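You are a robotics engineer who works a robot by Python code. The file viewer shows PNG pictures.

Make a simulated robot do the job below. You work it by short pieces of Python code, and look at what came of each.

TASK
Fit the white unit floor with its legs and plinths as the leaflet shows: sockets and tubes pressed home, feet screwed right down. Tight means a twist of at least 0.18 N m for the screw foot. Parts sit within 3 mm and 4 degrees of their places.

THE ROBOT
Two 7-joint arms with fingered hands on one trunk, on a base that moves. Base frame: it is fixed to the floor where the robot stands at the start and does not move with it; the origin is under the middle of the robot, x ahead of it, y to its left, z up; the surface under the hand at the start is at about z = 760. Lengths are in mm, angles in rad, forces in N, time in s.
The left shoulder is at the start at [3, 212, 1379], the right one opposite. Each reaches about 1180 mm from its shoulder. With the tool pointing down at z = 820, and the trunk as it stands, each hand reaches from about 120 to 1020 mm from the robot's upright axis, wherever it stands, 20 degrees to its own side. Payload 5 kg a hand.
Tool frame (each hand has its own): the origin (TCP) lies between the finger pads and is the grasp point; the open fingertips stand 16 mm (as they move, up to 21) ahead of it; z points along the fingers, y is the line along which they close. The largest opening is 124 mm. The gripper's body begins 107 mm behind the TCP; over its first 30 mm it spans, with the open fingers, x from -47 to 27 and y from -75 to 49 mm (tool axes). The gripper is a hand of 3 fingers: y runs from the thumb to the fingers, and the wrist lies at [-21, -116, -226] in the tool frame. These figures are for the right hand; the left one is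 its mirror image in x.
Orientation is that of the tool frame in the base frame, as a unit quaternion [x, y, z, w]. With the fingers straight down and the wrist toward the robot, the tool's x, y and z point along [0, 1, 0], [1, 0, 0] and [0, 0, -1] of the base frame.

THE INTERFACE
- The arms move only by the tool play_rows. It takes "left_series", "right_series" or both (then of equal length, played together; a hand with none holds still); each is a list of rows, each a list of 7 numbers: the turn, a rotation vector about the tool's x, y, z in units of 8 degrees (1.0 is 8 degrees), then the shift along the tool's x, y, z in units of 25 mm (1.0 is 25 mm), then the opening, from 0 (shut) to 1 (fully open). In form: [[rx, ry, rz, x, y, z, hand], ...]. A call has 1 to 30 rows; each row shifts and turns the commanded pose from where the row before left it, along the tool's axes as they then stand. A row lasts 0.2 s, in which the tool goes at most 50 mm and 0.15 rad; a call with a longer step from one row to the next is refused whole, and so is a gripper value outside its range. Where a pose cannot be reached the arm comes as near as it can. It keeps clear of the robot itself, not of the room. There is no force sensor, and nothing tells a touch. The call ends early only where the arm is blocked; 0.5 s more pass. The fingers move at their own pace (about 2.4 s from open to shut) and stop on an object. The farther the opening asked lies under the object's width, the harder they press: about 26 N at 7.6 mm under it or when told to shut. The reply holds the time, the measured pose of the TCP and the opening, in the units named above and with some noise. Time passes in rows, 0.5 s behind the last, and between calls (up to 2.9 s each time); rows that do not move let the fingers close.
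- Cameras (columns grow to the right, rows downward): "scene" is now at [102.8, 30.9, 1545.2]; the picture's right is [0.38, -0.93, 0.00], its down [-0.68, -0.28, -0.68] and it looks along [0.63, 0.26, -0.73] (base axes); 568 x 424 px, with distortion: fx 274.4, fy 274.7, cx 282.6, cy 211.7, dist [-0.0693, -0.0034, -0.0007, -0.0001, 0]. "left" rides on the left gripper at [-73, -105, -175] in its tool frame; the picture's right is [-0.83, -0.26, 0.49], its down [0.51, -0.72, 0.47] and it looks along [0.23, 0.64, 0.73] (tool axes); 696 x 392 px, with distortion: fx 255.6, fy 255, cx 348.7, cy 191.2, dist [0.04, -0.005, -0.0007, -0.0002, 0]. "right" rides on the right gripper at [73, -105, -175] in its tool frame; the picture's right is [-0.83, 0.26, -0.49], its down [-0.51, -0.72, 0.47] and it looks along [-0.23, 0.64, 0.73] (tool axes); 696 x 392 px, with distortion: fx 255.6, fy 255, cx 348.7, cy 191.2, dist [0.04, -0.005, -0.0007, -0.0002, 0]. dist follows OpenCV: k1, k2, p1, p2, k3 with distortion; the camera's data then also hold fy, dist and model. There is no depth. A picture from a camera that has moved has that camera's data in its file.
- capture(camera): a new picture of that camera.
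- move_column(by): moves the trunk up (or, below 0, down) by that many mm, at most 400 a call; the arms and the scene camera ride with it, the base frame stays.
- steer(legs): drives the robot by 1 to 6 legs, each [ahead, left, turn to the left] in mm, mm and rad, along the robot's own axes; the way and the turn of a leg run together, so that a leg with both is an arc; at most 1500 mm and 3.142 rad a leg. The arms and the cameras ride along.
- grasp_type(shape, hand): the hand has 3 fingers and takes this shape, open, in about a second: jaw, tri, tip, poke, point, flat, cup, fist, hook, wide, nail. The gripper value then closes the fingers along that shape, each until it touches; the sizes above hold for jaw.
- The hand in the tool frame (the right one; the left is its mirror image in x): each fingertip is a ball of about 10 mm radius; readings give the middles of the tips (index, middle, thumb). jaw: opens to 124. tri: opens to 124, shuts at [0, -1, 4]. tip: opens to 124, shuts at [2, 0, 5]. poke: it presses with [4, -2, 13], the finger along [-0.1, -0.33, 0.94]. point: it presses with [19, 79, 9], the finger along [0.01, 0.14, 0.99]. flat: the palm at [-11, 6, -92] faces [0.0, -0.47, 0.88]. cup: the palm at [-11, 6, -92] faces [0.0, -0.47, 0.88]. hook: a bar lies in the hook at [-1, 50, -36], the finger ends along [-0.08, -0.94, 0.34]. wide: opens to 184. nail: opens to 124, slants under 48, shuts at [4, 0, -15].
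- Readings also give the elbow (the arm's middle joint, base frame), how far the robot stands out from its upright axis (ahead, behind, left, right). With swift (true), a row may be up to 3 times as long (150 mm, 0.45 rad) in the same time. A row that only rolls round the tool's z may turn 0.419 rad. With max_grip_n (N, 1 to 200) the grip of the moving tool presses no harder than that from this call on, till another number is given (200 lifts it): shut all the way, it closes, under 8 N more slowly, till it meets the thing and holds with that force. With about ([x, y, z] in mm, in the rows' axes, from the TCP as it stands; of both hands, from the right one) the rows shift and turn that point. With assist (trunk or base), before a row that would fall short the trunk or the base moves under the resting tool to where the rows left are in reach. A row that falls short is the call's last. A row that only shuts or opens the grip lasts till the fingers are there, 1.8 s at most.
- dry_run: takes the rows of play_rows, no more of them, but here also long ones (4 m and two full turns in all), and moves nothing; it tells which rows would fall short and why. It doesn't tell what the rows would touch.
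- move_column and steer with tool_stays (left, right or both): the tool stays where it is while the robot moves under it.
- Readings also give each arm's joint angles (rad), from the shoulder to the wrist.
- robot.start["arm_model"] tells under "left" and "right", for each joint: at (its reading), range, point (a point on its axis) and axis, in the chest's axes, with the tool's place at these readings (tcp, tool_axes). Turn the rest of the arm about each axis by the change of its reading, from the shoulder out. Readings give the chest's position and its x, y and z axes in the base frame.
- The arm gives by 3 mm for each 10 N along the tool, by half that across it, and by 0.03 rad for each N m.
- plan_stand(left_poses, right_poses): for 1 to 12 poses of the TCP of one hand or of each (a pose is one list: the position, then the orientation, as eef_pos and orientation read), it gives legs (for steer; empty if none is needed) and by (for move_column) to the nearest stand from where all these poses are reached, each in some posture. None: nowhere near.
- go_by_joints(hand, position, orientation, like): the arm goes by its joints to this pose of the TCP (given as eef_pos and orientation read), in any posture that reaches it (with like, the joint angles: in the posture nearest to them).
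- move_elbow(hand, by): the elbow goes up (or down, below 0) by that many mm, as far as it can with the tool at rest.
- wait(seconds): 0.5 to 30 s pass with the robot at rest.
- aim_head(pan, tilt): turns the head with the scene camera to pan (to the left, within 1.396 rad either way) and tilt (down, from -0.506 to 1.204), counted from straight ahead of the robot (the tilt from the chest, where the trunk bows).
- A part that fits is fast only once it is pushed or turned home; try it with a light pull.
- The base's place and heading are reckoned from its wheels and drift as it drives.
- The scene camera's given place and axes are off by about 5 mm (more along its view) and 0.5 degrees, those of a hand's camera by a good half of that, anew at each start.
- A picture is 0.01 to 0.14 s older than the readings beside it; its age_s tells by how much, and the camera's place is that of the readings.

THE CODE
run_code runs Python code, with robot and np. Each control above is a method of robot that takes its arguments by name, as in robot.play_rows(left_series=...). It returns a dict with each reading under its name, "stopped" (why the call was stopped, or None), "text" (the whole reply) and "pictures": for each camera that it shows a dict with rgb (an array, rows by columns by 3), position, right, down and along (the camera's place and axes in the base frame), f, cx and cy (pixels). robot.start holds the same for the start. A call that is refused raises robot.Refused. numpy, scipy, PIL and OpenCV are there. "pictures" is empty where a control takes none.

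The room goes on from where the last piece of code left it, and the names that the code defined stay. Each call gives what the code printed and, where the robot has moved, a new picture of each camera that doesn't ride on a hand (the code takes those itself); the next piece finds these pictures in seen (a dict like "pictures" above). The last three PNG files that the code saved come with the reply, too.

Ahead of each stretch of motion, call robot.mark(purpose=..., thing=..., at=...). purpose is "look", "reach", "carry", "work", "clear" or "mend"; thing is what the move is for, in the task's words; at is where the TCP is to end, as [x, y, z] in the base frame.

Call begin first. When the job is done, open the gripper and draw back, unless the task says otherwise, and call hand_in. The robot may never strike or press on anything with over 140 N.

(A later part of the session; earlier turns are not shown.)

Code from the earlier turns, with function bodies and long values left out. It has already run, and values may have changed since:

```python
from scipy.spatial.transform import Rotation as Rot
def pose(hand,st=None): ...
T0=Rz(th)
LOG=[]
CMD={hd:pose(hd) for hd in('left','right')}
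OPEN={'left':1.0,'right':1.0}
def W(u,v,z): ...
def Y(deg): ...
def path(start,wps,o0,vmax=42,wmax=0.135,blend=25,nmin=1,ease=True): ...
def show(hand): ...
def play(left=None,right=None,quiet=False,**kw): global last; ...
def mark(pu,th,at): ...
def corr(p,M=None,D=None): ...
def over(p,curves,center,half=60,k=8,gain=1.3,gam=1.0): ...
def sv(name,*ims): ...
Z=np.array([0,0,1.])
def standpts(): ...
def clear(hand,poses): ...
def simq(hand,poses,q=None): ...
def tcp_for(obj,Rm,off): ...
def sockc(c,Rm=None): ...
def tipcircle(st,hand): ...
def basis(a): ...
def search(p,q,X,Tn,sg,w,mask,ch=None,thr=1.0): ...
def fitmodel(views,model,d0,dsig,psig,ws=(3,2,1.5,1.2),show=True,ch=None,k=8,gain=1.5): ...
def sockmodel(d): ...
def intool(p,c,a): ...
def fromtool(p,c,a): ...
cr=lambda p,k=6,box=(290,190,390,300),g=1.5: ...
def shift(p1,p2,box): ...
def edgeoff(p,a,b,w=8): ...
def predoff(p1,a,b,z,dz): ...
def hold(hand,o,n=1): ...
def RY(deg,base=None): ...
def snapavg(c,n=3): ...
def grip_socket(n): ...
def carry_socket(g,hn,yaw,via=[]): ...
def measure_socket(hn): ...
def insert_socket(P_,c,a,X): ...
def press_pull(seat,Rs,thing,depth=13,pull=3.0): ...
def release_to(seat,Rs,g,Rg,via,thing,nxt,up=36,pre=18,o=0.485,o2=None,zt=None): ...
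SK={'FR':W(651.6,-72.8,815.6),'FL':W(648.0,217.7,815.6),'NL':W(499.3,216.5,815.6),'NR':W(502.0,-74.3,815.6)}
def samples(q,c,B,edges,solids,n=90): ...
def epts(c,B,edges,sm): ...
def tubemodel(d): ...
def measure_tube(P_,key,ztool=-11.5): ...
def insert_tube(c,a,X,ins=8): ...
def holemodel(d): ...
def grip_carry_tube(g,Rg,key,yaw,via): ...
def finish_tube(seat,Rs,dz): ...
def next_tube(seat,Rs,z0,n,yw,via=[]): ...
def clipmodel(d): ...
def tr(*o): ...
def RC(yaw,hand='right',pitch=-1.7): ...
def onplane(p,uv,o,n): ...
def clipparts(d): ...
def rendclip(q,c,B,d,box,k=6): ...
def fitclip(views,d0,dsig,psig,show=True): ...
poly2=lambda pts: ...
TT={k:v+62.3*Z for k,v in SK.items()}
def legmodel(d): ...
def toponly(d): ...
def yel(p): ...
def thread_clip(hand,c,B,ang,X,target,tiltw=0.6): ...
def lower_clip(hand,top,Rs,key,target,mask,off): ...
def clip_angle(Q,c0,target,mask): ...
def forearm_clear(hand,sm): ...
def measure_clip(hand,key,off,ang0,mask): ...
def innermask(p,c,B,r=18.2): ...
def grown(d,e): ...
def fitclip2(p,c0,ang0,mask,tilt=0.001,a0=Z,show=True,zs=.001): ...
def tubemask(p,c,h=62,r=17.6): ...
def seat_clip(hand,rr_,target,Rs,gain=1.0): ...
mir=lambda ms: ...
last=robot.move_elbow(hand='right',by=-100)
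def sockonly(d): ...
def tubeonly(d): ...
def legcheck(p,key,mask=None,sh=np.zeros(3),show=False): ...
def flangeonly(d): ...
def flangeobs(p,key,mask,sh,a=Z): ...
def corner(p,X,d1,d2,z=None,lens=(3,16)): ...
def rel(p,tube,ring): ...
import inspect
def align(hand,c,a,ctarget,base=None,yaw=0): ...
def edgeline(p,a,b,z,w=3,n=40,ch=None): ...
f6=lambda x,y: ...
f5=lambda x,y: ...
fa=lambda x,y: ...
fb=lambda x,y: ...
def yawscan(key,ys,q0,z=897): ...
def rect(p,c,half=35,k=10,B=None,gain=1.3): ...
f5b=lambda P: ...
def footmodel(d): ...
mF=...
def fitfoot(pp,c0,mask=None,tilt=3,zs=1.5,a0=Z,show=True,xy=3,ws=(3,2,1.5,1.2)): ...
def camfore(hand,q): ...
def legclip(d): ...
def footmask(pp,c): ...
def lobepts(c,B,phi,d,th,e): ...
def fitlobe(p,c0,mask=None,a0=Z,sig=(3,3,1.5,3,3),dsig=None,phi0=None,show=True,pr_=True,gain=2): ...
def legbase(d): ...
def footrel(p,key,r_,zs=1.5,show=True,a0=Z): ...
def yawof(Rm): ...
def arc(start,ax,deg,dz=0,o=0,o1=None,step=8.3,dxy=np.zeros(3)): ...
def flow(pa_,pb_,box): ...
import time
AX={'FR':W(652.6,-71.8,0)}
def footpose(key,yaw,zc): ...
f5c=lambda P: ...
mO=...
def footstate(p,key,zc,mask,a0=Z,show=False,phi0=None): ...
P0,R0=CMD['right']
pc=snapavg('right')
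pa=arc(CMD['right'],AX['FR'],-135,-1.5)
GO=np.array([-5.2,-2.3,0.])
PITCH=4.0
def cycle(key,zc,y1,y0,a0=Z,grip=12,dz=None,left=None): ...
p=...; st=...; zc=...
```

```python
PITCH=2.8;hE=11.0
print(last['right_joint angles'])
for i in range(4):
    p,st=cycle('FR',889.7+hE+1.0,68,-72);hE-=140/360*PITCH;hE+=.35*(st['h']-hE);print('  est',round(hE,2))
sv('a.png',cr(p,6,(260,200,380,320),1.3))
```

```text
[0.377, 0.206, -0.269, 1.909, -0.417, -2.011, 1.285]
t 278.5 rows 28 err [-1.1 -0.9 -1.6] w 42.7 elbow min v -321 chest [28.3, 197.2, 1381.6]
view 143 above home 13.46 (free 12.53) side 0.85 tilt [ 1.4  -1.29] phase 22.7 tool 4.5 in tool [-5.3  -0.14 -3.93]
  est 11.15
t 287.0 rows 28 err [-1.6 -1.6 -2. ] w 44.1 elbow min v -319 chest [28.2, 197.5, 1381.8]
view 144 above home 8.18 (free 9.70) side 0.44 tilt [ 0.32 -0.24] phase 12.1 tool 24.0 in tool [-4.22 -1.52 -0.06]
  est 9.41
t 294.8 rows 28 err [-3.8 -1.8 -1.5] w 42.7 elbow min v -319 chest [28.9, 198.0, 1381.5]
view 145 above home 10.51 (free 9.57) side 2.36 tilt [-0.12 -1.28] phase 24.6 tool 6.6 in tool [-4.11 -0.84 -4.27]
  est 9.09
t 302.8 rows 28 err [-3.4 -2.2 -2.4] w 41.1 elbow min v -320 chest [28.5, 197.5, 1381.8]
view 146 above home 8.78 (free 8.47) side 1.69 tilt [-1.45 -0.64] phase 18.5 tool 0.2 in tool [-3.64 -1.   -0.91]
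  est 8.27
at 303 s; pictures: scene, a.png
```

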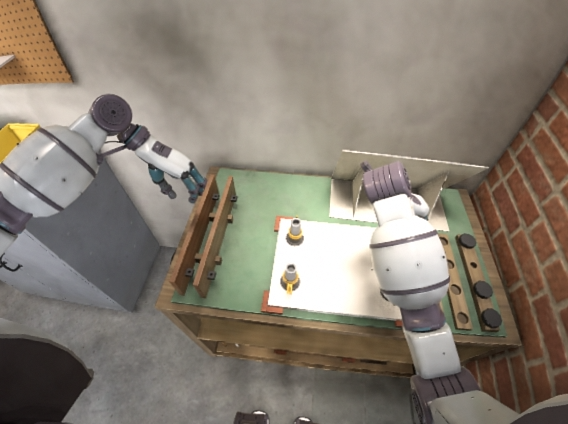

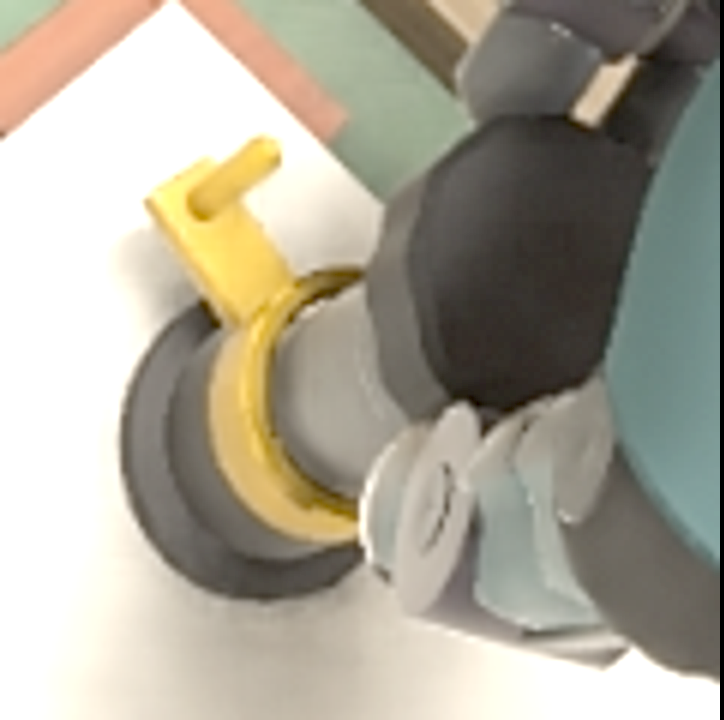

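```python
ims=[]
for i in(133,139,140,142,144,145,146):
    L=LOG[i];c0=SK['FR']+12*Z
    import io,contextlib
    with contextlib.redirect_stdout(io.StringIO()):
        d,rl,_=fitmodel([(L,TT['FR'],[footmask(L,TT['FR']+21*Z)]+mF)],legbase,[62.3],np.array([.001]),np.array([4,4,.3,1.5,1.5]),show=False,ws=(4,3,2,1.5,1.2))
    top,a=rl[0];base=top-a*88.6
    print(i,'q',L['st']['right_joint angles'],'tcp',np.array(L['st']['right_eef_pos'])@T0,'cmd',L['cmd'][0]@T0,'base',(base@T0)[:2],'tilt',np.degrees(a@T0)[:2])
    rr,im=fitclip2(L,base+a*38.3,np.degrees(.108),mF+[tubemask(L,base+a*28),innermask(L,base+a*38.3,basis(Z)),footmask(L,top+21*Z)])
    ims.append(rect(L,W(700,-95,789.3),half=65,k=3,gain=.9))
sv('a.png',*ims[:4]);sv('b.png',*ims[4:],im)
pl_=snapavg('left')
sv('c.png',over(LOG[134],[TT['FR'][None]],TT['FR']-15*Z,36,9,1.3,.7),over(pl_,[TT['FR'][None]],TT['FR']-15*Z,36,9,1.3,.7))
```

```text
133 q [0.37, 0.157, -0.229, 1.925, -0.487, -1.984, 1.185] tcp [659.24 -73.29 909.7 ] cmd [658.72 -72.37 906.97] base [651.62 -74.67] tilt [1.32 0.84]
view 133 c [652.18 -74.47 827.63] tilt [0. 0.] ang 1.2 grow -0.16 pin [693.87 -73.62]
139 q [0.36, 0.188, -0.241, 1.932, -0.433, -1.962, 1.185] tcp [659.84 -73.35 902.6 ] cmd [658.47 -72.57 903.8 ] base [651.34 -75.41] tilt [2.04 0.66]
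view 139 c [652.59 -75.18 827.59] tilt [0. 0.] ang 0.3 grow -0.20 pin [694.29 -74.96]
140 q [0.374, 0.178, -0.244, 1.911, -0.456, -1.998, 1.246] tcp [659.62 -73.53 900.7 ] cmd [658.26 -72.38 901.44] base [652.43 -74.76] tilt [0.4  0.02]
view 140 c [652.31 -75.3  827.59] tilt [0. 0.] ang -0.6 grow -0.07 pin [694.01 -75.72]
142 q [0.377, 0.206, -0.269, 1.909, -0.417, -2.011, 1.285] tcp [657.06 -72.95 895.6 ] cmd [658.26 -72.38 898.33] base [651.6  -75.03] tilt [1.28 0.04]
view 142 c [652.21 -75.58 827.62] tilt [0. 0.] ang -4.8 grow -0.24 pin [693.77 -79.05]
144 q [0.375, 0.208, -0.267, 1.909, -0.415, -2.011, 1.279] tcp [656.65 -74.01 898.8 ] cmd [658.26 -72.38 900.77] base [651.06 -74.46] tilt [1.   0.39]
view 144 c [651.46 -74.53 827.66] tilt [0. 0.] ang -8.2 grow -0.11 pin [692.73 -80.48]
145 q [0.374, 0.216, -0.276, 1.915, -0.412, -2.011, 1.293] tcp [654.42 -74.17 897.5 ] cmd [658.26 -72.38 899.02] base [650.84 -75.62] tilt [-0.82 -0.95]
view 145 c [650.03 -76.87 827.63] tilt [0. 0.] ang -9.4 grow -0.02 pin [691.17 -83.68]
146 q [0.374, 0.225, -0.281, 1.913, -0.4, -2.016, 1.297] tcp [654.87 -74.62 896.3 ] cmd [658.26 -72.38 898.7 ] base [652.36 -76.05] tilt [-2.58 -0.18]
view 146 c [650.82 -77.29 827.67] tilt [0. 0.] ang -10.4 grow 0.12 pin [691.83 -84.82]
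at 303 s; pictures: a.png, b.png, c.png
```

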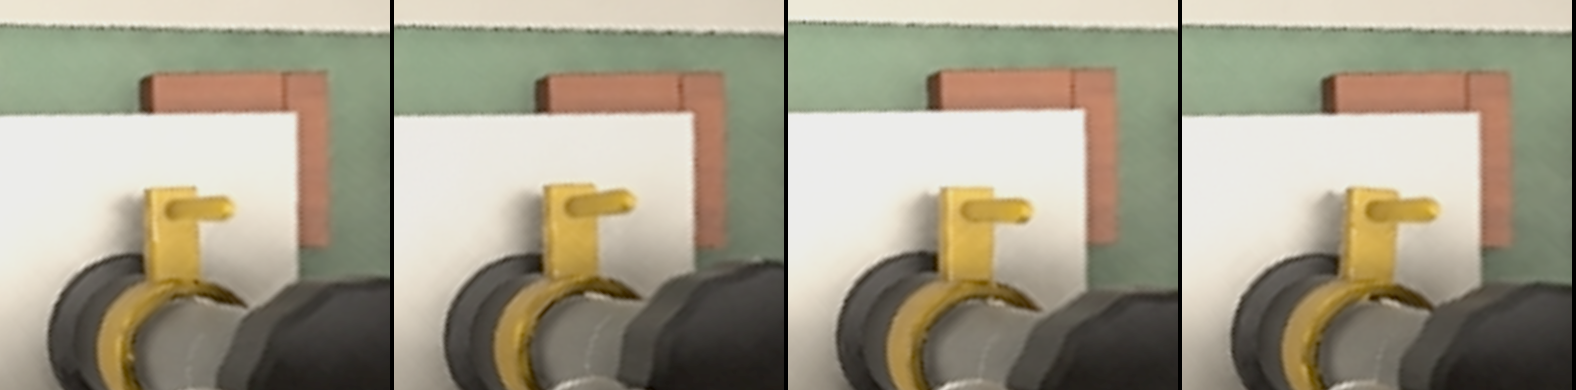

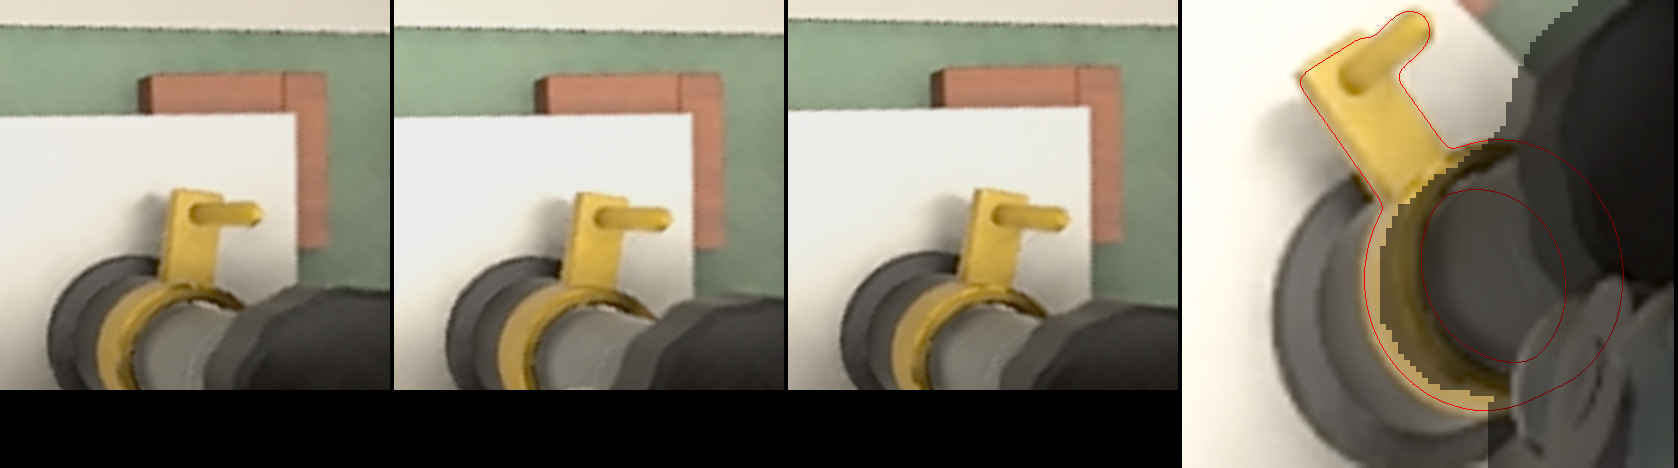

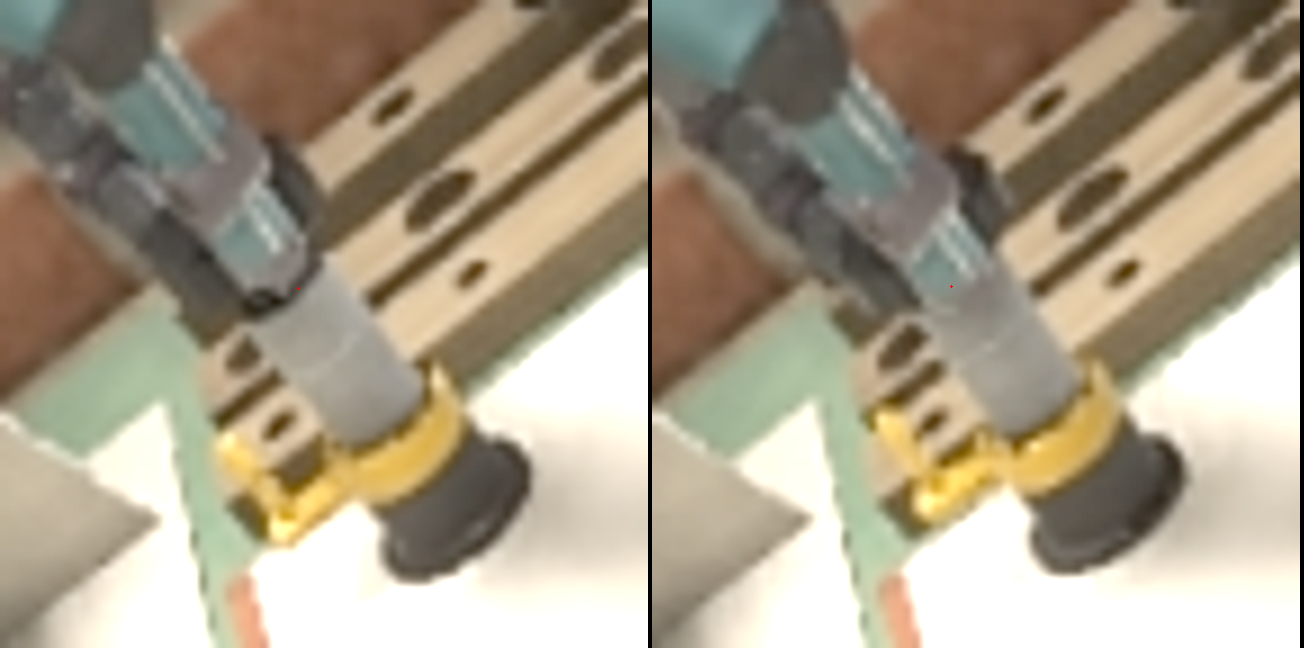

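```python
P0,R0=CMD['right']
def windback(key,y1,zc,o=.56,step=15):
    P0,R0=CMD['right'];bk=arc((P0,R0),AX[key],y1-yawof(R0),0,o=o,step=step);tg=footpose(key,y1,zc);n=len(bk)
    dp=tg[0]-bk[-1][0];dr=Rot.from_matrix(bk[-1][1].T@tg[1]).as_rotvec()
    return [(a+dp*(i+1)/n,b@Rot.from_rotvec(dr*(i+1)/n).as_matrix(),o) for i,(a,b,o) in enumerate(bk)]
play(right=[(P0,R0,.56)])
p1=snapavg('right',4)
play(right=windback('FR',66,899.0),swift=True)
p2=snapavg('right',4)
def legtilt(L,key,zc,mask,show=False):
    with contextlib.redirect_stdout(io.StringIO()):
        d,rl,im=fitmodel([(L,TT[key],[footmask(L,np.r_[TT[key][:2],zc])]+mask)],legbase,[62.3],np.array([.001]),np.array([4,4,.3,2,2]),show=show,ws=(4,3,2,1.5,1.2),k=6,gain=1)
    top,a=rl[0];base=top-a*88.6
    r1=fitlobe(L,top+a*(zc-877.9),mask,a0=Z,sig=(2,2,1.5,2,2),show=show)
    print(L['id'],'base',(base@T0)[:2],'tilt',np.degrees(a@T0)[:2],'foot-base',(r1['c']-base)@T0,'cmd-frame base',((L['cmd'][0]+L['cmd'][1]@intool(L,base,Z)[0])@T0)[:2],'foot',((L['cmd'][0]+L['cmd'][1]@r1['ct'])@T0))
    return base,r1,im
for L in(LOG[137],p1,p2): b_,r1,im=legtilt(L,'FR',905.3 if L['id']==137 else 898.2,mO,True)
sv('a.png',cr(p1,5,(240,180,390,320),1.3),cr(p2,5,(240,180,390,320),1.3));sv('b.png',r1['im'],*im)
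```

```text
right t 304.4 tcp [654.09 -75.34 895.3 ] err [-4.17 -2.96 -3.4 ] rot [-0.04  0.34  0.52] w 70.2 
   elbow [ 224.   -115.12  936.1 ] q [0.375, 0.227, -0.284, 1.911, -0.4, -2.016, 1.293] chest [28.3, 196.6, 1382.4]  
right t 306.9 tcp [646.06 -69.64 893.7 ] err [-2.73 -2.06 -5.3 ] rot [ 0.02 -0.36  0.56] w 70.2 
   elbow [ 213.33 -360.09 1074.3 ] q [0.459, 0.831, -0.44, 1.803, 1.312, -1.22, -0.73] chest [28.6, 196.6, 1382.1]  
view 137 c [656.18 -65.5  906.54] tilt [-0.43 -2.02] +- [0.41 0.36 0.9  0.43 0.5 ] n 60 87 | tool [-4.78  3.93 -1.72] [-0.45 -2.14] phase world 20.8 tool 12.9 
137 base [652.42 -72.01] tilt [2.52 2.79] foot-base [  3.76   6.51 117.09] cmd-frame base [651.06 -71.5 ] foot [654.9  -65.26 907.02]
view 148 c [645.94 -74.32 896.48] tilt [-1.84 -1.15] +- [0.07 0.46 0.74 0.42 0.24] n 143 148 | tool [-6.73 -3.89 -1.39] [-2.36  0.36] phase world 7.0 tool 18.6 
148 base [650.66 -74.66] tilt [-2.58 -0.17] foot-base [ -4.72   0.35 107.07] cmd-frame base [655.91 -71.27] foot [650.65 -70.76 900.09]
view 149 c [651.44 -69.23 901.79] tilt [-6.84  0.52] +- [0.5  0.42 1.01 0.41 0.54] n 61 94 | tool [-4.49  2.36 -6.53] [ 6.24 -1.98] phase world 7.2 tool 0.7 
149 base [653.88 -71.79] tilt [-0.39  2.11] foot-base [ -2.45   2.56 112.42] cmd-frame base [655.63 -70.15] foot [653.85 -67.26 905.53]
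at 307 s; pictures: scene, a.png, b.png
```

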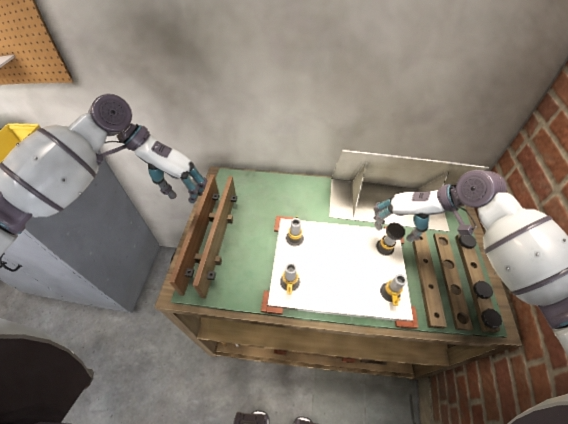

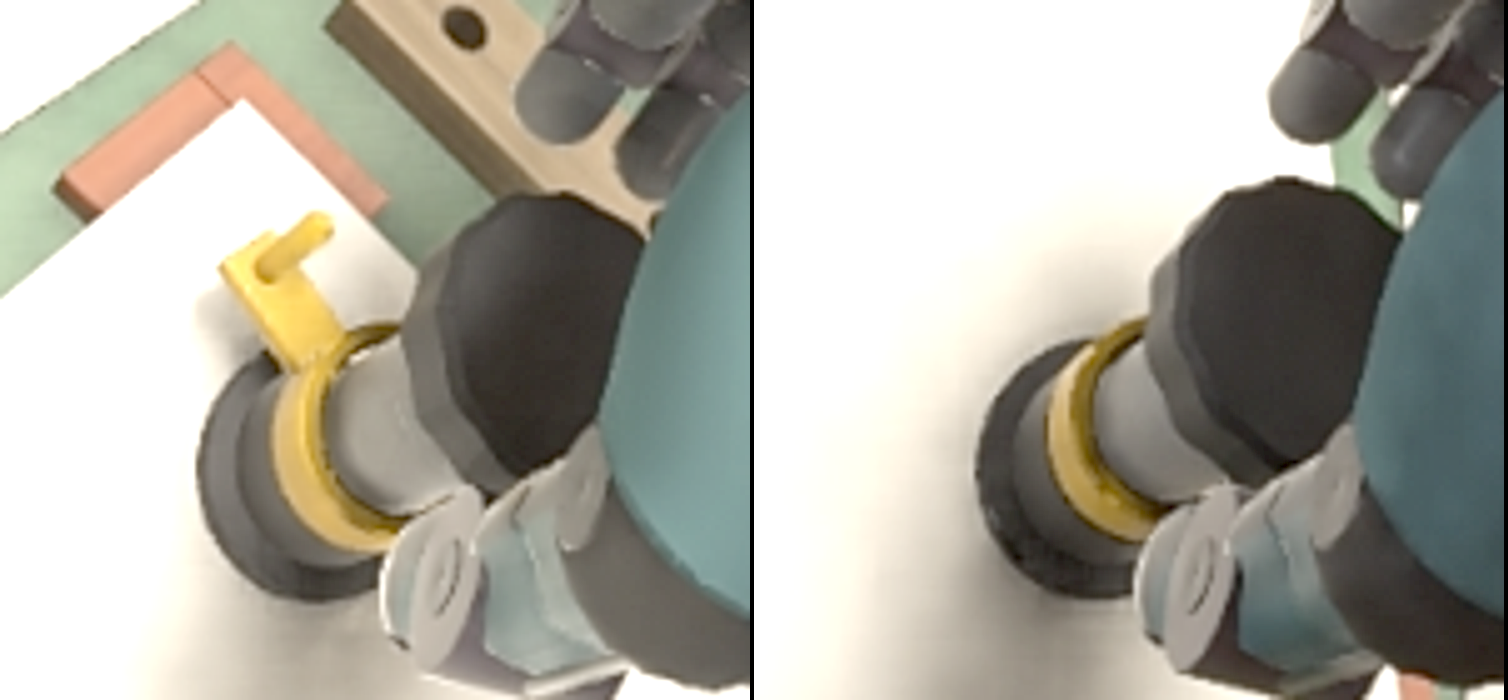

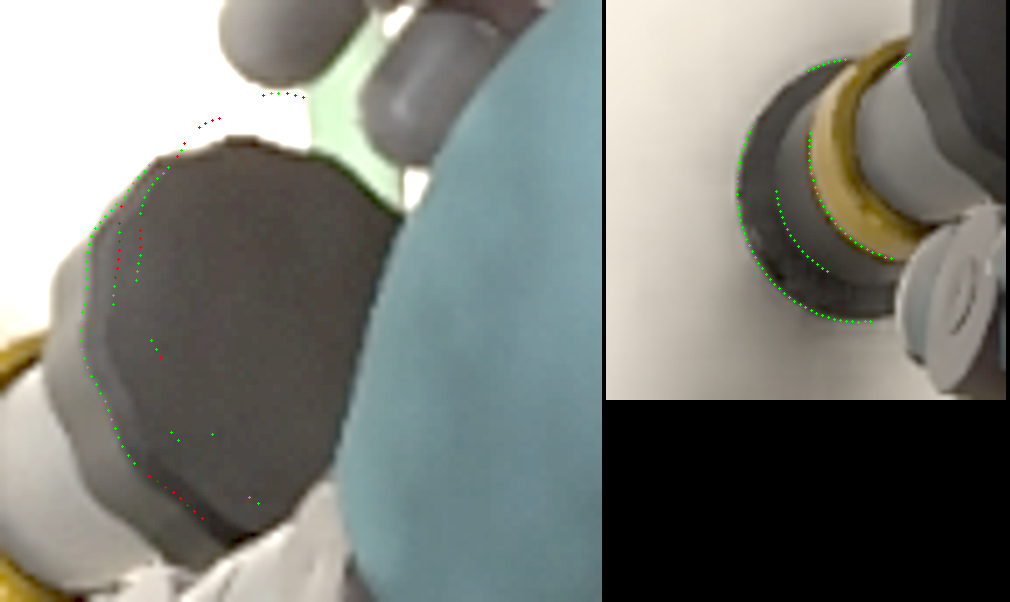

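```python
def flangemodel(d): return [(28.7,5.4,'far',0),(28.7,0,'near',1)],[(22.6,-5,5.4,38,1.0),(15.9,-5,38,88,1.0)]
def legview(L,key,c0,mask,show=False,sig=(2,2,1.5,2,2)):
    """flange centre on the panel and the disc's line of sight, both from one picture"""
    with contextlib.redirect_stdout(io.StringIO()):
        d,rl,im=fitmodel([(L,np.r_[TT[key][:2],789.3],[footmask(L,c0)]+mask)],flangemodel,[0],np.array([.001]),np.array([4,4,.01,.01,.01]),show=show,ws=(5,3,2,1.5,1.2),k=6,gain=1)
        base=rl[0][0];best=None
        for du,dv in((0,0),(-3,0),(3,0),(0,3),(0,-3)):
            r1=fitlobe(L,c0+np.r_[(base-TT[key])[:2],0]+T0@np.array([du,dv,0]),mask,sig=sig,show=False)
            if best is None or r1['n']>best['n']: best=r1
            if best['n']>105: break
        if show: best['im']=fitlobe(L,best['c'],mask,sig=sig,show=True)['im']
    o=corr(L)['position'];best.update(base=base,o=o-base,dir=(best['c']-o)/np.linalg.norm(best['c']-o),iml=im,rel=best['c']-base)
    return best
def lean(vs,dz=None):
    A_=np.zeros((3,3));b=np.zeros(3)
    for i,v in enumerate(vs):
        M=np.eye(3)-np.outer(v['dir'],v['dir']);A_+=M;b+=M@(v['o']+(0 if dz is None else dz[i]*Z))
    x=np.linalg.solve(A_,b);t=x@T0;print('foot over base',t,'lean',np.degrees(t[:2]/t[2]),'above home %.2f'%(np.linalg.norm(x)-88.6-11.8));return x
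src=inspect.getsource(fitlobe).replace("im=im,d=x[6:])","im=im,d=x[6:],n=sc)");exec(src)
v1=legview(p1,'FR',W(648,-73,897),mO,True);v2=legview(p2,'FR',W(648,-73,897),mO,True)
for v in(v1,v2): print(v['n'],v['base']@T0,v['rel']@T0,np.degrees(v['a']@T0)[:2],v['phw'])
lean([v1,v2])
va=legview(LOG[137],'FR',W(652,-72,905),mO);vb=legview(LOG[135],'FR',W(652,-72,905),mF);lean([va,vb])
sv('a.png',v1['im'],*v1['iml']);sv('b.png',v2['im'],*v2['iml'])
print(robot.dry_run(right_series=[[0,0,0,0,0,0,.56]])['text']);print(np.array(last['right_fingertips'])@CMD['right'][1].T+CMD['right'][0]);pp_,RR_=pose('right');print(np.array(last['right_fingertips'])@RR_.T+pp_)
```

```text
144 [650.41 -74.79 789.3 ] [ -4.49   0.27 106.85] [-1.99 -1.08] 7.095143221776054
154 [653.96 -71.61 789.3 ] [ -4.17  -0.67 105.77] [-2.09  0.06] 7.34719167120758
foot over base [ -4.52  -0.59 105.93] lean [-2.45 -0.32] above home 5.63
foot over base [  0.74   0.86 116.46] lean [0.36 0.42] above home 16.07
every row is in reach
right fingertips at the last pose, as now bent (base frame): [[654.0, 44.0, 890.0], [677.0, 38.0, 890.0], [635.0, -44.0, 891.0]]
[[657.72  46.79 893.3 ]
 [679.96  41.12 893.7 ]
 [637.84 -40.93 894.4 ]]
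[[654.84  44.51 888.08]
 [677.12  39.05 888.61]
 [635.81 -43.41 888.97]]
at 307 s; pictures: scene, a.png, b.png
```

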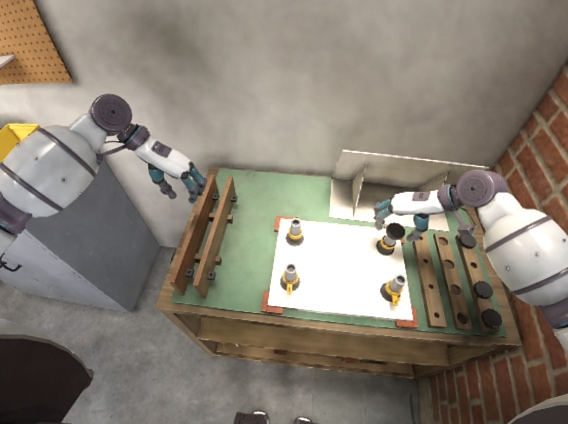

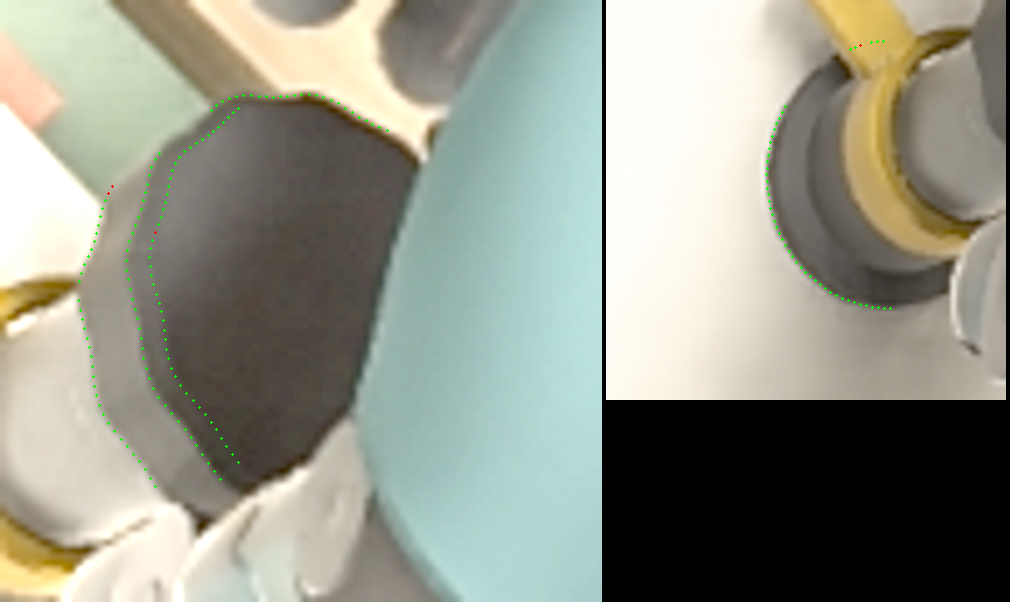

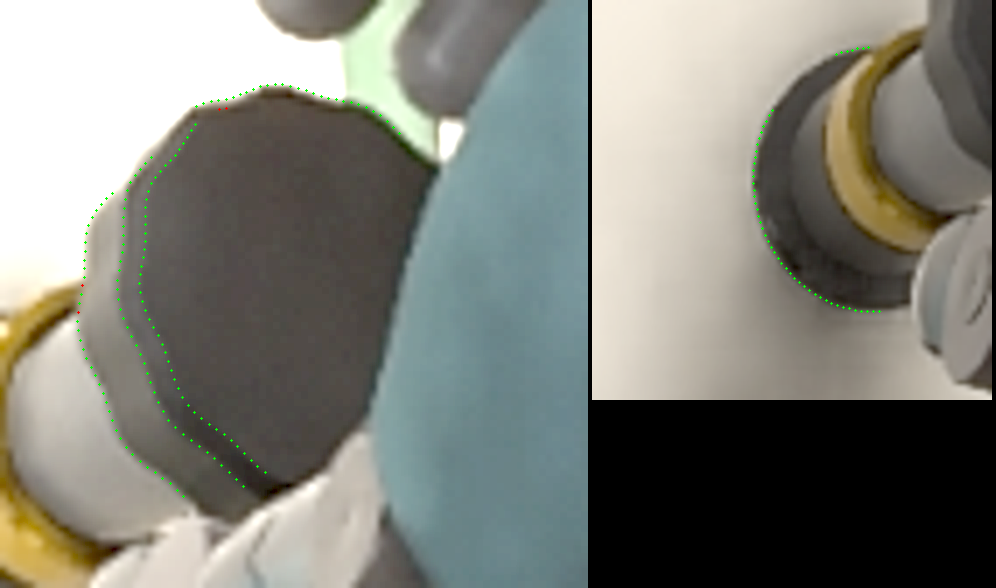

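```python
import re,json
def resync(hand,n=40,seed=0):
    rng=np.random.default_rng(seed);tp=np.array(last[hand+'_fingertips']);A_=[];B_=[]
    for i in range(n):
        d=rng.uniform(-1,1,3)*[90,90,40]-[0,0,60]
        t=robot.dry_run(**{hand+'_series':[[0,0,0,*map(float,d/25),float(OPEN[hand])]]})['text']
        if 'every row is in reach' not in t: continue
        B_.append(np.array(json.loads(re.search(r'\(base frame\): (\[\[.*?\]\])',t).group(1))));A_.append(tp+d)
    A_=np.array(A_);B_=np.array(B_);a=A_.mean(1);b=B_.mean(1)
    Rm=Rot.align_vectors(b-b.mean(0),a-a.mean(0))[0].as_matrix();pp=b.mean(0)-Rm@a.mean(0)
    per=(B_-(A_@Rm.T+pp)).mean(0)
    print(hand,len(a),'shift',(pp-CMD[hand][0])@T0,'rot',np.degrees(Rot.from_matrix(Rm@CMD[hand][1].T).as_rotvec())@T0,'res',(b-a@Rm.T-pp).std(0),'per tip',np.abs(per).max().round(2))
    return pp,Rm
t0=time.time();c1=resync('right');c2=resync('left');print(time.time()-t0)
print(robot.dry_run(right_series=[[0,0,0,0,0,0,.56]])['text'], last['clock'])
```

```text
right 40 shift [-3.18 -2.75 -3.27] rot [0.07 0.01 0.48] res [0.16 0.14 0.26] per tip 0.28
left 40 shift [ 0.7  -0.71 -0.41] rot [ 0.03 -0.03  0.06] res [0.23 0.14 0.25] per tip 0.63
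10.338170766830444
every row is in reach
right fingertips at the last pose, as now bent (base frame): [[654.0, 44.0, 890.0], [677.0, 38.0, 890.0], [635.0, -44.0, 891.0]] 306.9
at 307 s; pictures: scene
```

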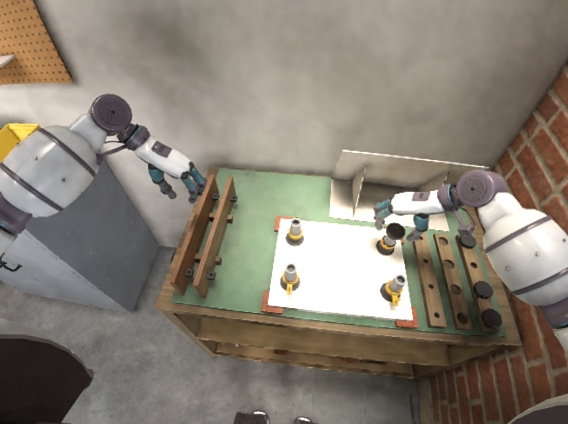

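```python
sh=c1[0]-CMD['right'][0];dR=c1[1]@CMD['right'][1].T
CMD['right']=c1;CMD['left']=c2
x=lean([v1,v2])
for v,L in((v1,p1),(v2,p2)):
    cp,cR=L['cmd'][0]+sh,dR@L['cmd'][1]
    print('foot',(cp+cR@intool(L,v['base']+x,Z)[0])@T0,'in tool',intool(L,v['base']+x,Z)[0],'base',(cp+cR@intool(L,v['base'],Z)[0])@T0)
mark("mend","screw foot",CMD['right'][0])
last=robot.move_elbow(hand='right',by=-28);show('right')
CMD['right']=resync('right')
q=np.array(last['right_joint angles']);print(camfore('right',q))
pa=arc(CMD['right'],AX['FR'],-140,0,step=5);sm=simq('right',pa)
for a_,r_ in list(zip(pa,sm))[-8:]: print(round(yawof(a_[1])),r_[:3].round(),r_[8])
```

```text
foot over base [ -4.52  -0.59 105.93] lean [-2.45 -0.32] above home 5.63
foot [647.42 -74.64 895.57] in tool [-7.11 -2.89 -0.14] base [652.45 -74.04 789.66]
foot [648.63 -72.96 895.72] in tool [-3.82 -1.2   0.  ] base [652.52 -72.53 789.76]
right t 307.9 tcp [646.25 -69.77 893.6 ] err [ 0.64  0.57 -2.13] rot [ 0.12 -0.18 -0.16] w 70.2 
   elbow [ 208.7  -335.95 1051.1 ] q [0.414, 0.754, -0.337, 1.799, 1.258, -1.306, -0.754] chest [28.1, 196.5, 1382.6]  
right 40 shift [0. 0. 0.] rot [0. 0. 0.] res [0.16 0.14 0.26] per tip 0.28
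(68, 84)
-40 [ 177. -137.  928.] -1.7217408378776056
-45 [ 182. -125.  926.] -1.7605224565577835
-50 [ 188. -113.  925.] -1.7989731252944168
-55 [ 194. -101.  924.] -1.8369955491140433
-60 [201. -90. 924.] -1.874499335736784
-65 [207. -79. 925.] -1.9114002314313505
-70 [214. -68. 925.] -1.947619517007713
-74 [219. -60. 926.] -1.9742746259130135
at 308 s; pictures: scene
```

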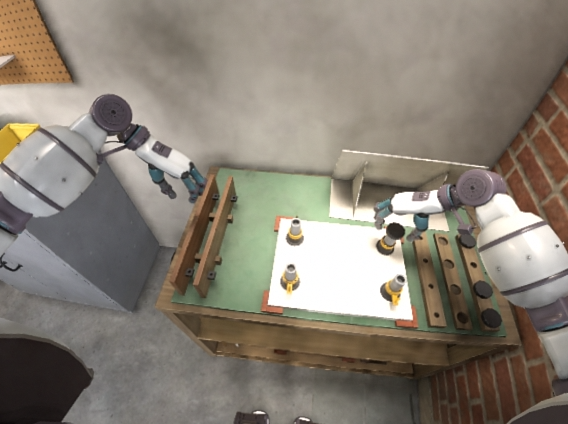

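```python
AX['FR']=W(652.6,-73.2,0);PITCH=3.4
def fp(ax,yaw,zc): Rm=Y(yaw);return tcp_for(np.r_[ax[:2],zc],Rm,GO),Rm
zc=896.0
g0=fp(W(648.4,-73.2,0),67,zc);g1=fp(AX['FR']+T0@np.array([.9,.3,0]),67,zc-1)
pa=[(*g0,.56),(*g0,0)]+path(g0,[(*g1,0)],0,vmax=1.8,ease=False)
st_=arc(g1,AX['FR']+T0@np.array([.9,.3,0]),-129,-129/360*PITCH,step=8.4,dxy=T0@np.array([-.9,-.3,0]))
pa+=st_;sm=simq('right',pa);print(sm[:,8].min(),len(pa))
mark("mend","leg",pa[-1][0])
play(right=pa,max_grip_n=12)
pg=snapavg('right')
mark("work","screw foot",pa[-1][0])
play(right=[(*CMD['right'],.56)])
p1=snapavg('right',4)
play(right=windback('FR',67,zc-1.3),swift=True)
p2=snapavg('right',4)
vg=legview(pg,'FR',W(651,-73,894.5),mF);v1=legview(p1,'FR',W(651,-73,894.5),mO,True);v2=legview(p2,'FR',W(651,-73,894.5),mO,True)
for v in(vg,v1,v2): print(v['n'],v['base']@T0,v['rel']@T0,np.degrees(v['a']@T0)[:2],v['phw'])
x=lean([v1,v2]);lean([vg,v2])
for v,L in((v1,p1),(v2,p2)):
    cp,cR=L['cmd'];print('foot',(cp+cR@intool(L,v['base']+x,Z)[0])@T0,'in tool',intool(L,v['base']+x,Z)[0],'base',(cp+cR@intool(L,v['base'],Z)[0])@T0)
sv('a.png',cr(p1,5,(240,180,390,320),1.3),cr(p2,5,(240,180,390,320),1.3))
```

```text
-1.8794499067900265 21
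right t 313.2 tcp [657.73 -72.42 894.  ] err [-0.54  0.37  0.22] rot [0.23 0.04 0.  ] w 44.2 
   elbow [204.81 -93.52 926.1 ] q [0.328, 0.178, -0.216, 1.948, -0.421, -1.892, 1.105] chest [28.5, 198.2, 1380.8]  
right t 314.6 tcp [656.67 -72.91 892.4 ] err [-1.6  -0.12 -1.38] rot [-0.16  0.2   0.25] w 68.2 
   elbow [201.35 -92.95 926.3 ] q [0.328, 0.18, -0.22, 1.946, -0.422, -1.892, 1.103] chest [27.1, 197.1, 1380.2]  
right t 317.1 tcp [647.78 -68.62 894.  ] err [-0.93  0.43 -0.7 ] rot [-0.17 -0.19 -0.1 ] w 68.0 
   elbow [ 213.22 -342.58 1052.6 ] q [0.431, 0.763, -0.36, 1.792, 1.265, -1.299, -0.759] chest [27.3, 197.1, 1380.1]  
108 [651.89 -76.06 789.3 ] [ -0.51   0.45 105.76] [-0.03 -1.16] 29.055867721984594
144 [651.73 -76.27 789.3 ] [ -0.73  -0.12 105.56] [ 0.05 -0.86] 29.4927771248839
143 [654.01 -71.29 789.3 ] [ -0.31  -0.94 104.42] [ 0.16 -0.11] 29.047911183083393
foot over base [ -0.68  -0.95 104.66] lean [-0.37 -0.52] above home 4.27
foot over base [ -0.48  -0.81 104.31] lean [-0.27 -0.44] above home 3.92
foot [652.5  -75.44 894.04] in tool [-6.34 -0.37 -0.26] base [653.33 -74.28 789.38]
foot [653.83 -73.21 894.66] in tool [-6.34 -1.83  0.04] base [654.08 -71.99 790.  ]
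at 317 s; pictures: scene, a.png
```

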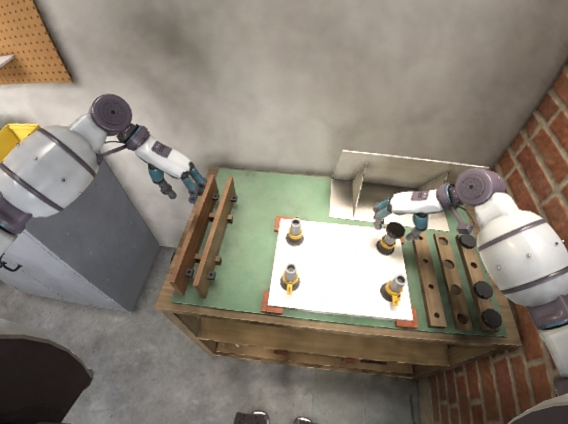

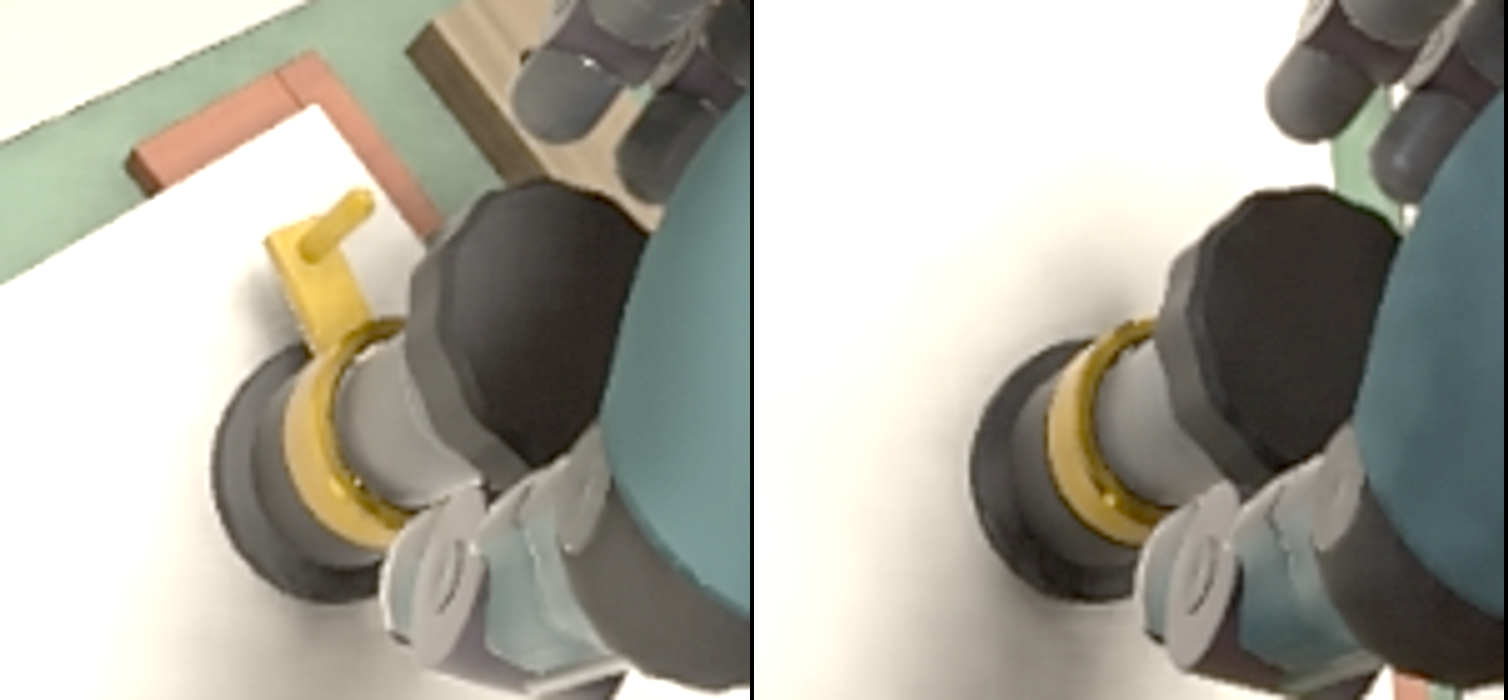

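```python
AX['FR']=W(653.2,-73.1,0);PITCH=4.0
def clipang(L,key,base,zc,ang0,mask):
    with contextlib.redirect_stdout(io.StringIO()):
        rr,im=fitclip2(L,base+38.3*Z,ang0+np.degrees(.108),mask+[tubemask(L,base+28*Z),innermask(L,base+38.3*Z,basis(Z)),footmask(L,np.r_[base[:2],zc])])
    return rr,im
print('clip',clipang(p1,'FR',v1['base'],894,-10,mO)[0][2])
def stroke(key,y0,zc,push=.8,grip=12,release=True,step=8.4):
    y1=yawof(CMD['right'][1]);g0=fp(AX[key],y1,zc)
    pa=([(*g0,OPEN['right'])] if np.linalg.norm(g0[0]-CMD['right'][0])>.8 and OPEN['right']>0 else [])+([(*CMD['right'],0)] if OPEN['right']>0 else [])
    if len(pa)==2: pa[1]=(*g0,0)
    s0=pa[-1][:2] if pa else CMD['right']
    pa+=arc(s0,s0[0]+s0[1]@GO,y0-y1,(y0-y1)/360*PITCH-push,step=step)
    if release: pa+=[(*pa[-1][:2],.56)]
    sm=simq('right',pa);assert sm[:,10].max()<.5 and sm[:,8].min()>-1.93 and sm[:,1].min()>-362,(sm[:,8].min(),sm[:,1].min())
    play(right=pa,max_grip_n=grip,quiet=True);assert not last['stopped']
    print('t',last['clock'],'err',((pose('right')[0]-CMD['right'][0])@T0).round(1),'q6',last['right_joint angles'][5],'w',last['right_width'],'elbow',(np.array(last['right_elbow'])@T0).round())
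def back(key,y1,zc):
    pa=windback(key,y1,zc);sm=simq('right',pa)
    assert sm[:,10].max()<.5 and sm[:,1].min()>-352 and clear('right',pa).min()>25
    play(right=pa,swift=True,quiet=True);assert not last['stopped']
    print('t',last['clock'],'err',((pose('right')[0]-CMD['right'][0])@T0).round(1),'cam',camfore('right',np.array(last['right_joint angles'])),'elbow',(np.array(last['right_elbow'])@T0).round())
def two(key,pA_,pB_,zc,ang0=None):
    c0=np.r_[TT[key][:2],zc];vs=[legview(L,key,c0,mO if L['st']['right_width']>55 else mF) for L in(pA_,pB_)];x=lean(vs)
    ft=[(L['cmd'][0]+L['cmd'][1]@intool(L,v['base']+x,Z)[0])@T0 for v,L in zip(vs,(pA_,pB_))]
    print('   n',[v['n'] for v in vs],'phase',[round(v['phw'],1) for v in vs],'foot cmd',ft,'' if ang0 is None else 'clip %.1f'%clipang(pA_,key,vs[0]['base'],zc,ang0,mO)[0][2])
    return np.linalg.norm(x)-100.4,x,np.mean(ft,0),vs
hE=4.2
for i in range(2):
    stroke('FR',-62,890.3+hE);p1=snapavg('right');hE-=129/360*PITCH
    back('FR',67,890.3+hE);p2=snapavg('right')
    hh_,x,ft,vs=two('FR',p1,p2,889.7+hE,-11)
sv('a.png',cr(p1,5,(240,180,390,320),1.3),cr(p2,5,(240,180,390,320),1.3))
```

```text
clip -11.758314108283141
t 323.0 err [-0.9  0.3  0.6] q6 -1.897 w 69.2 elbow [ 204. -106.  927.]
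t 326.2 err [-1.3 -0.9 -0.7] cam (67, 84) elbow [ 212. -344. 1054.]
foot over base [ -4.12  -0.55 103.64] lean [-2.28 -0.3 ] above home 3.32
   n [np.int64(131), np.int64(156)] phase [np.float64(1.1), np.float64(0.9)] foot cmd [array([648.64, -74.81, 892.76]), array([649.85, -72.92, 893.38])] clip -16.9
t 332.6 err [-1.7  0.   0.6] q6 -1.906 w 70.2 elbow [ 206. -110.  929.]
t 335.0 err [-0.8  0.2 -0.1] cam (65, 86) elbow [ 216. -350. 1061.]
foot over base [  0.58   1.86 103.02] lean [0.32 1.03] above home 2.63
   n [np.int64(150), np.int64(146)] phase [np.float64(26.1), np.float64(26.0)] foot cmd [array([654.44, -72.39, 892.2 ]), array([655.78, -69.98, 892.81])] clip -18.0
at 335 s; pictures: scene, a.png
```

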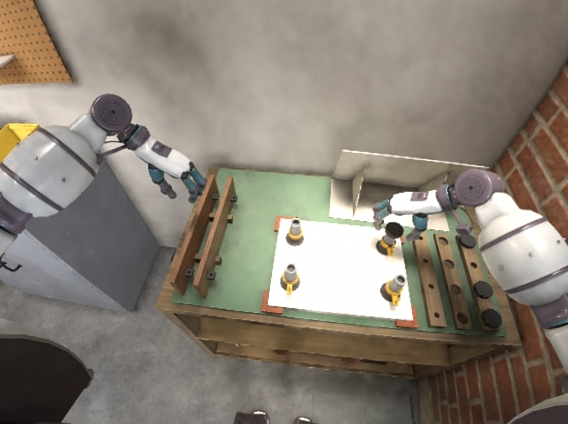

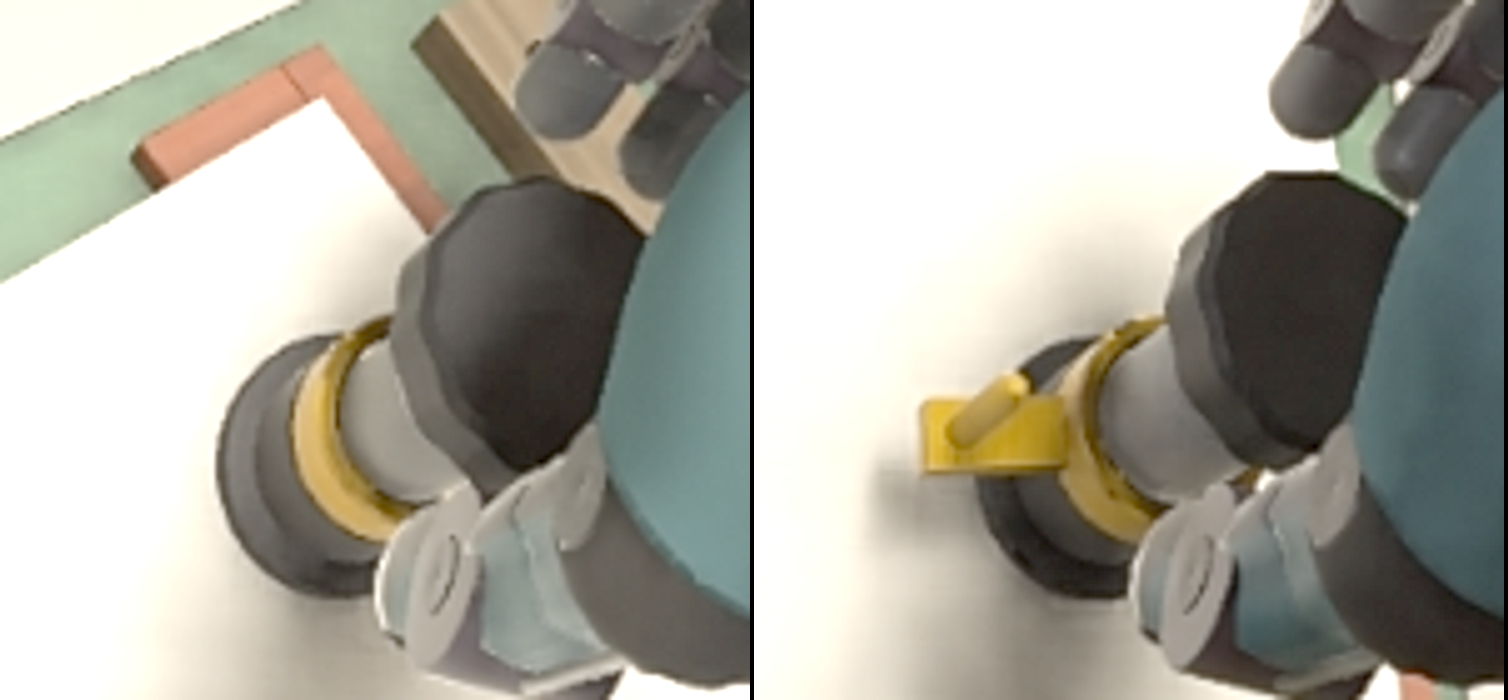

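```python
ids=[133,139,146,148,151,153,155]
print([(L['id'],L['cam'],L['st']['clock']) for L in LOG[146:]])
ims=[rect(LOG[i],W(680,-85,789.3),half=65,k=4,gain=.9) for i in(133,148,151,153,155)]
sv('a.png',*ims[:3]);
sv('b.png',*[cr(LOG[i],4,(255,190,385,320),1.3) for i in(152,153,154)])
pl_=snapavg('left',5);ps_=snapavg('scene',5)
sv('c.png',over(LOG[130],[TT['FR'][None]],TT['FR']-30*Z,30,9,1.3,.7),over(pl_,[TT['FR'][None]],TT['FR']-30*Z,30,9,1.3,.7),over(ps_,[TT['FR'][None]],TT['FR']-30*Z,24,11,1.0,.9))
```

```text
[(146, 'right', 302.8), (147, 'left', 302.8), (148, 'right', 304.4), (149, 'right', 306.9), (150, 'right', 313.2), (151, 'right', 314.6), (152, 'right', 317.1), (153, 'right', 323.0), (154, 'right', 326.2), (155, 'right', 332.6), (156, 'right', 335.0)]
at 335 s; pictures: a.png, b.png, c.png
```

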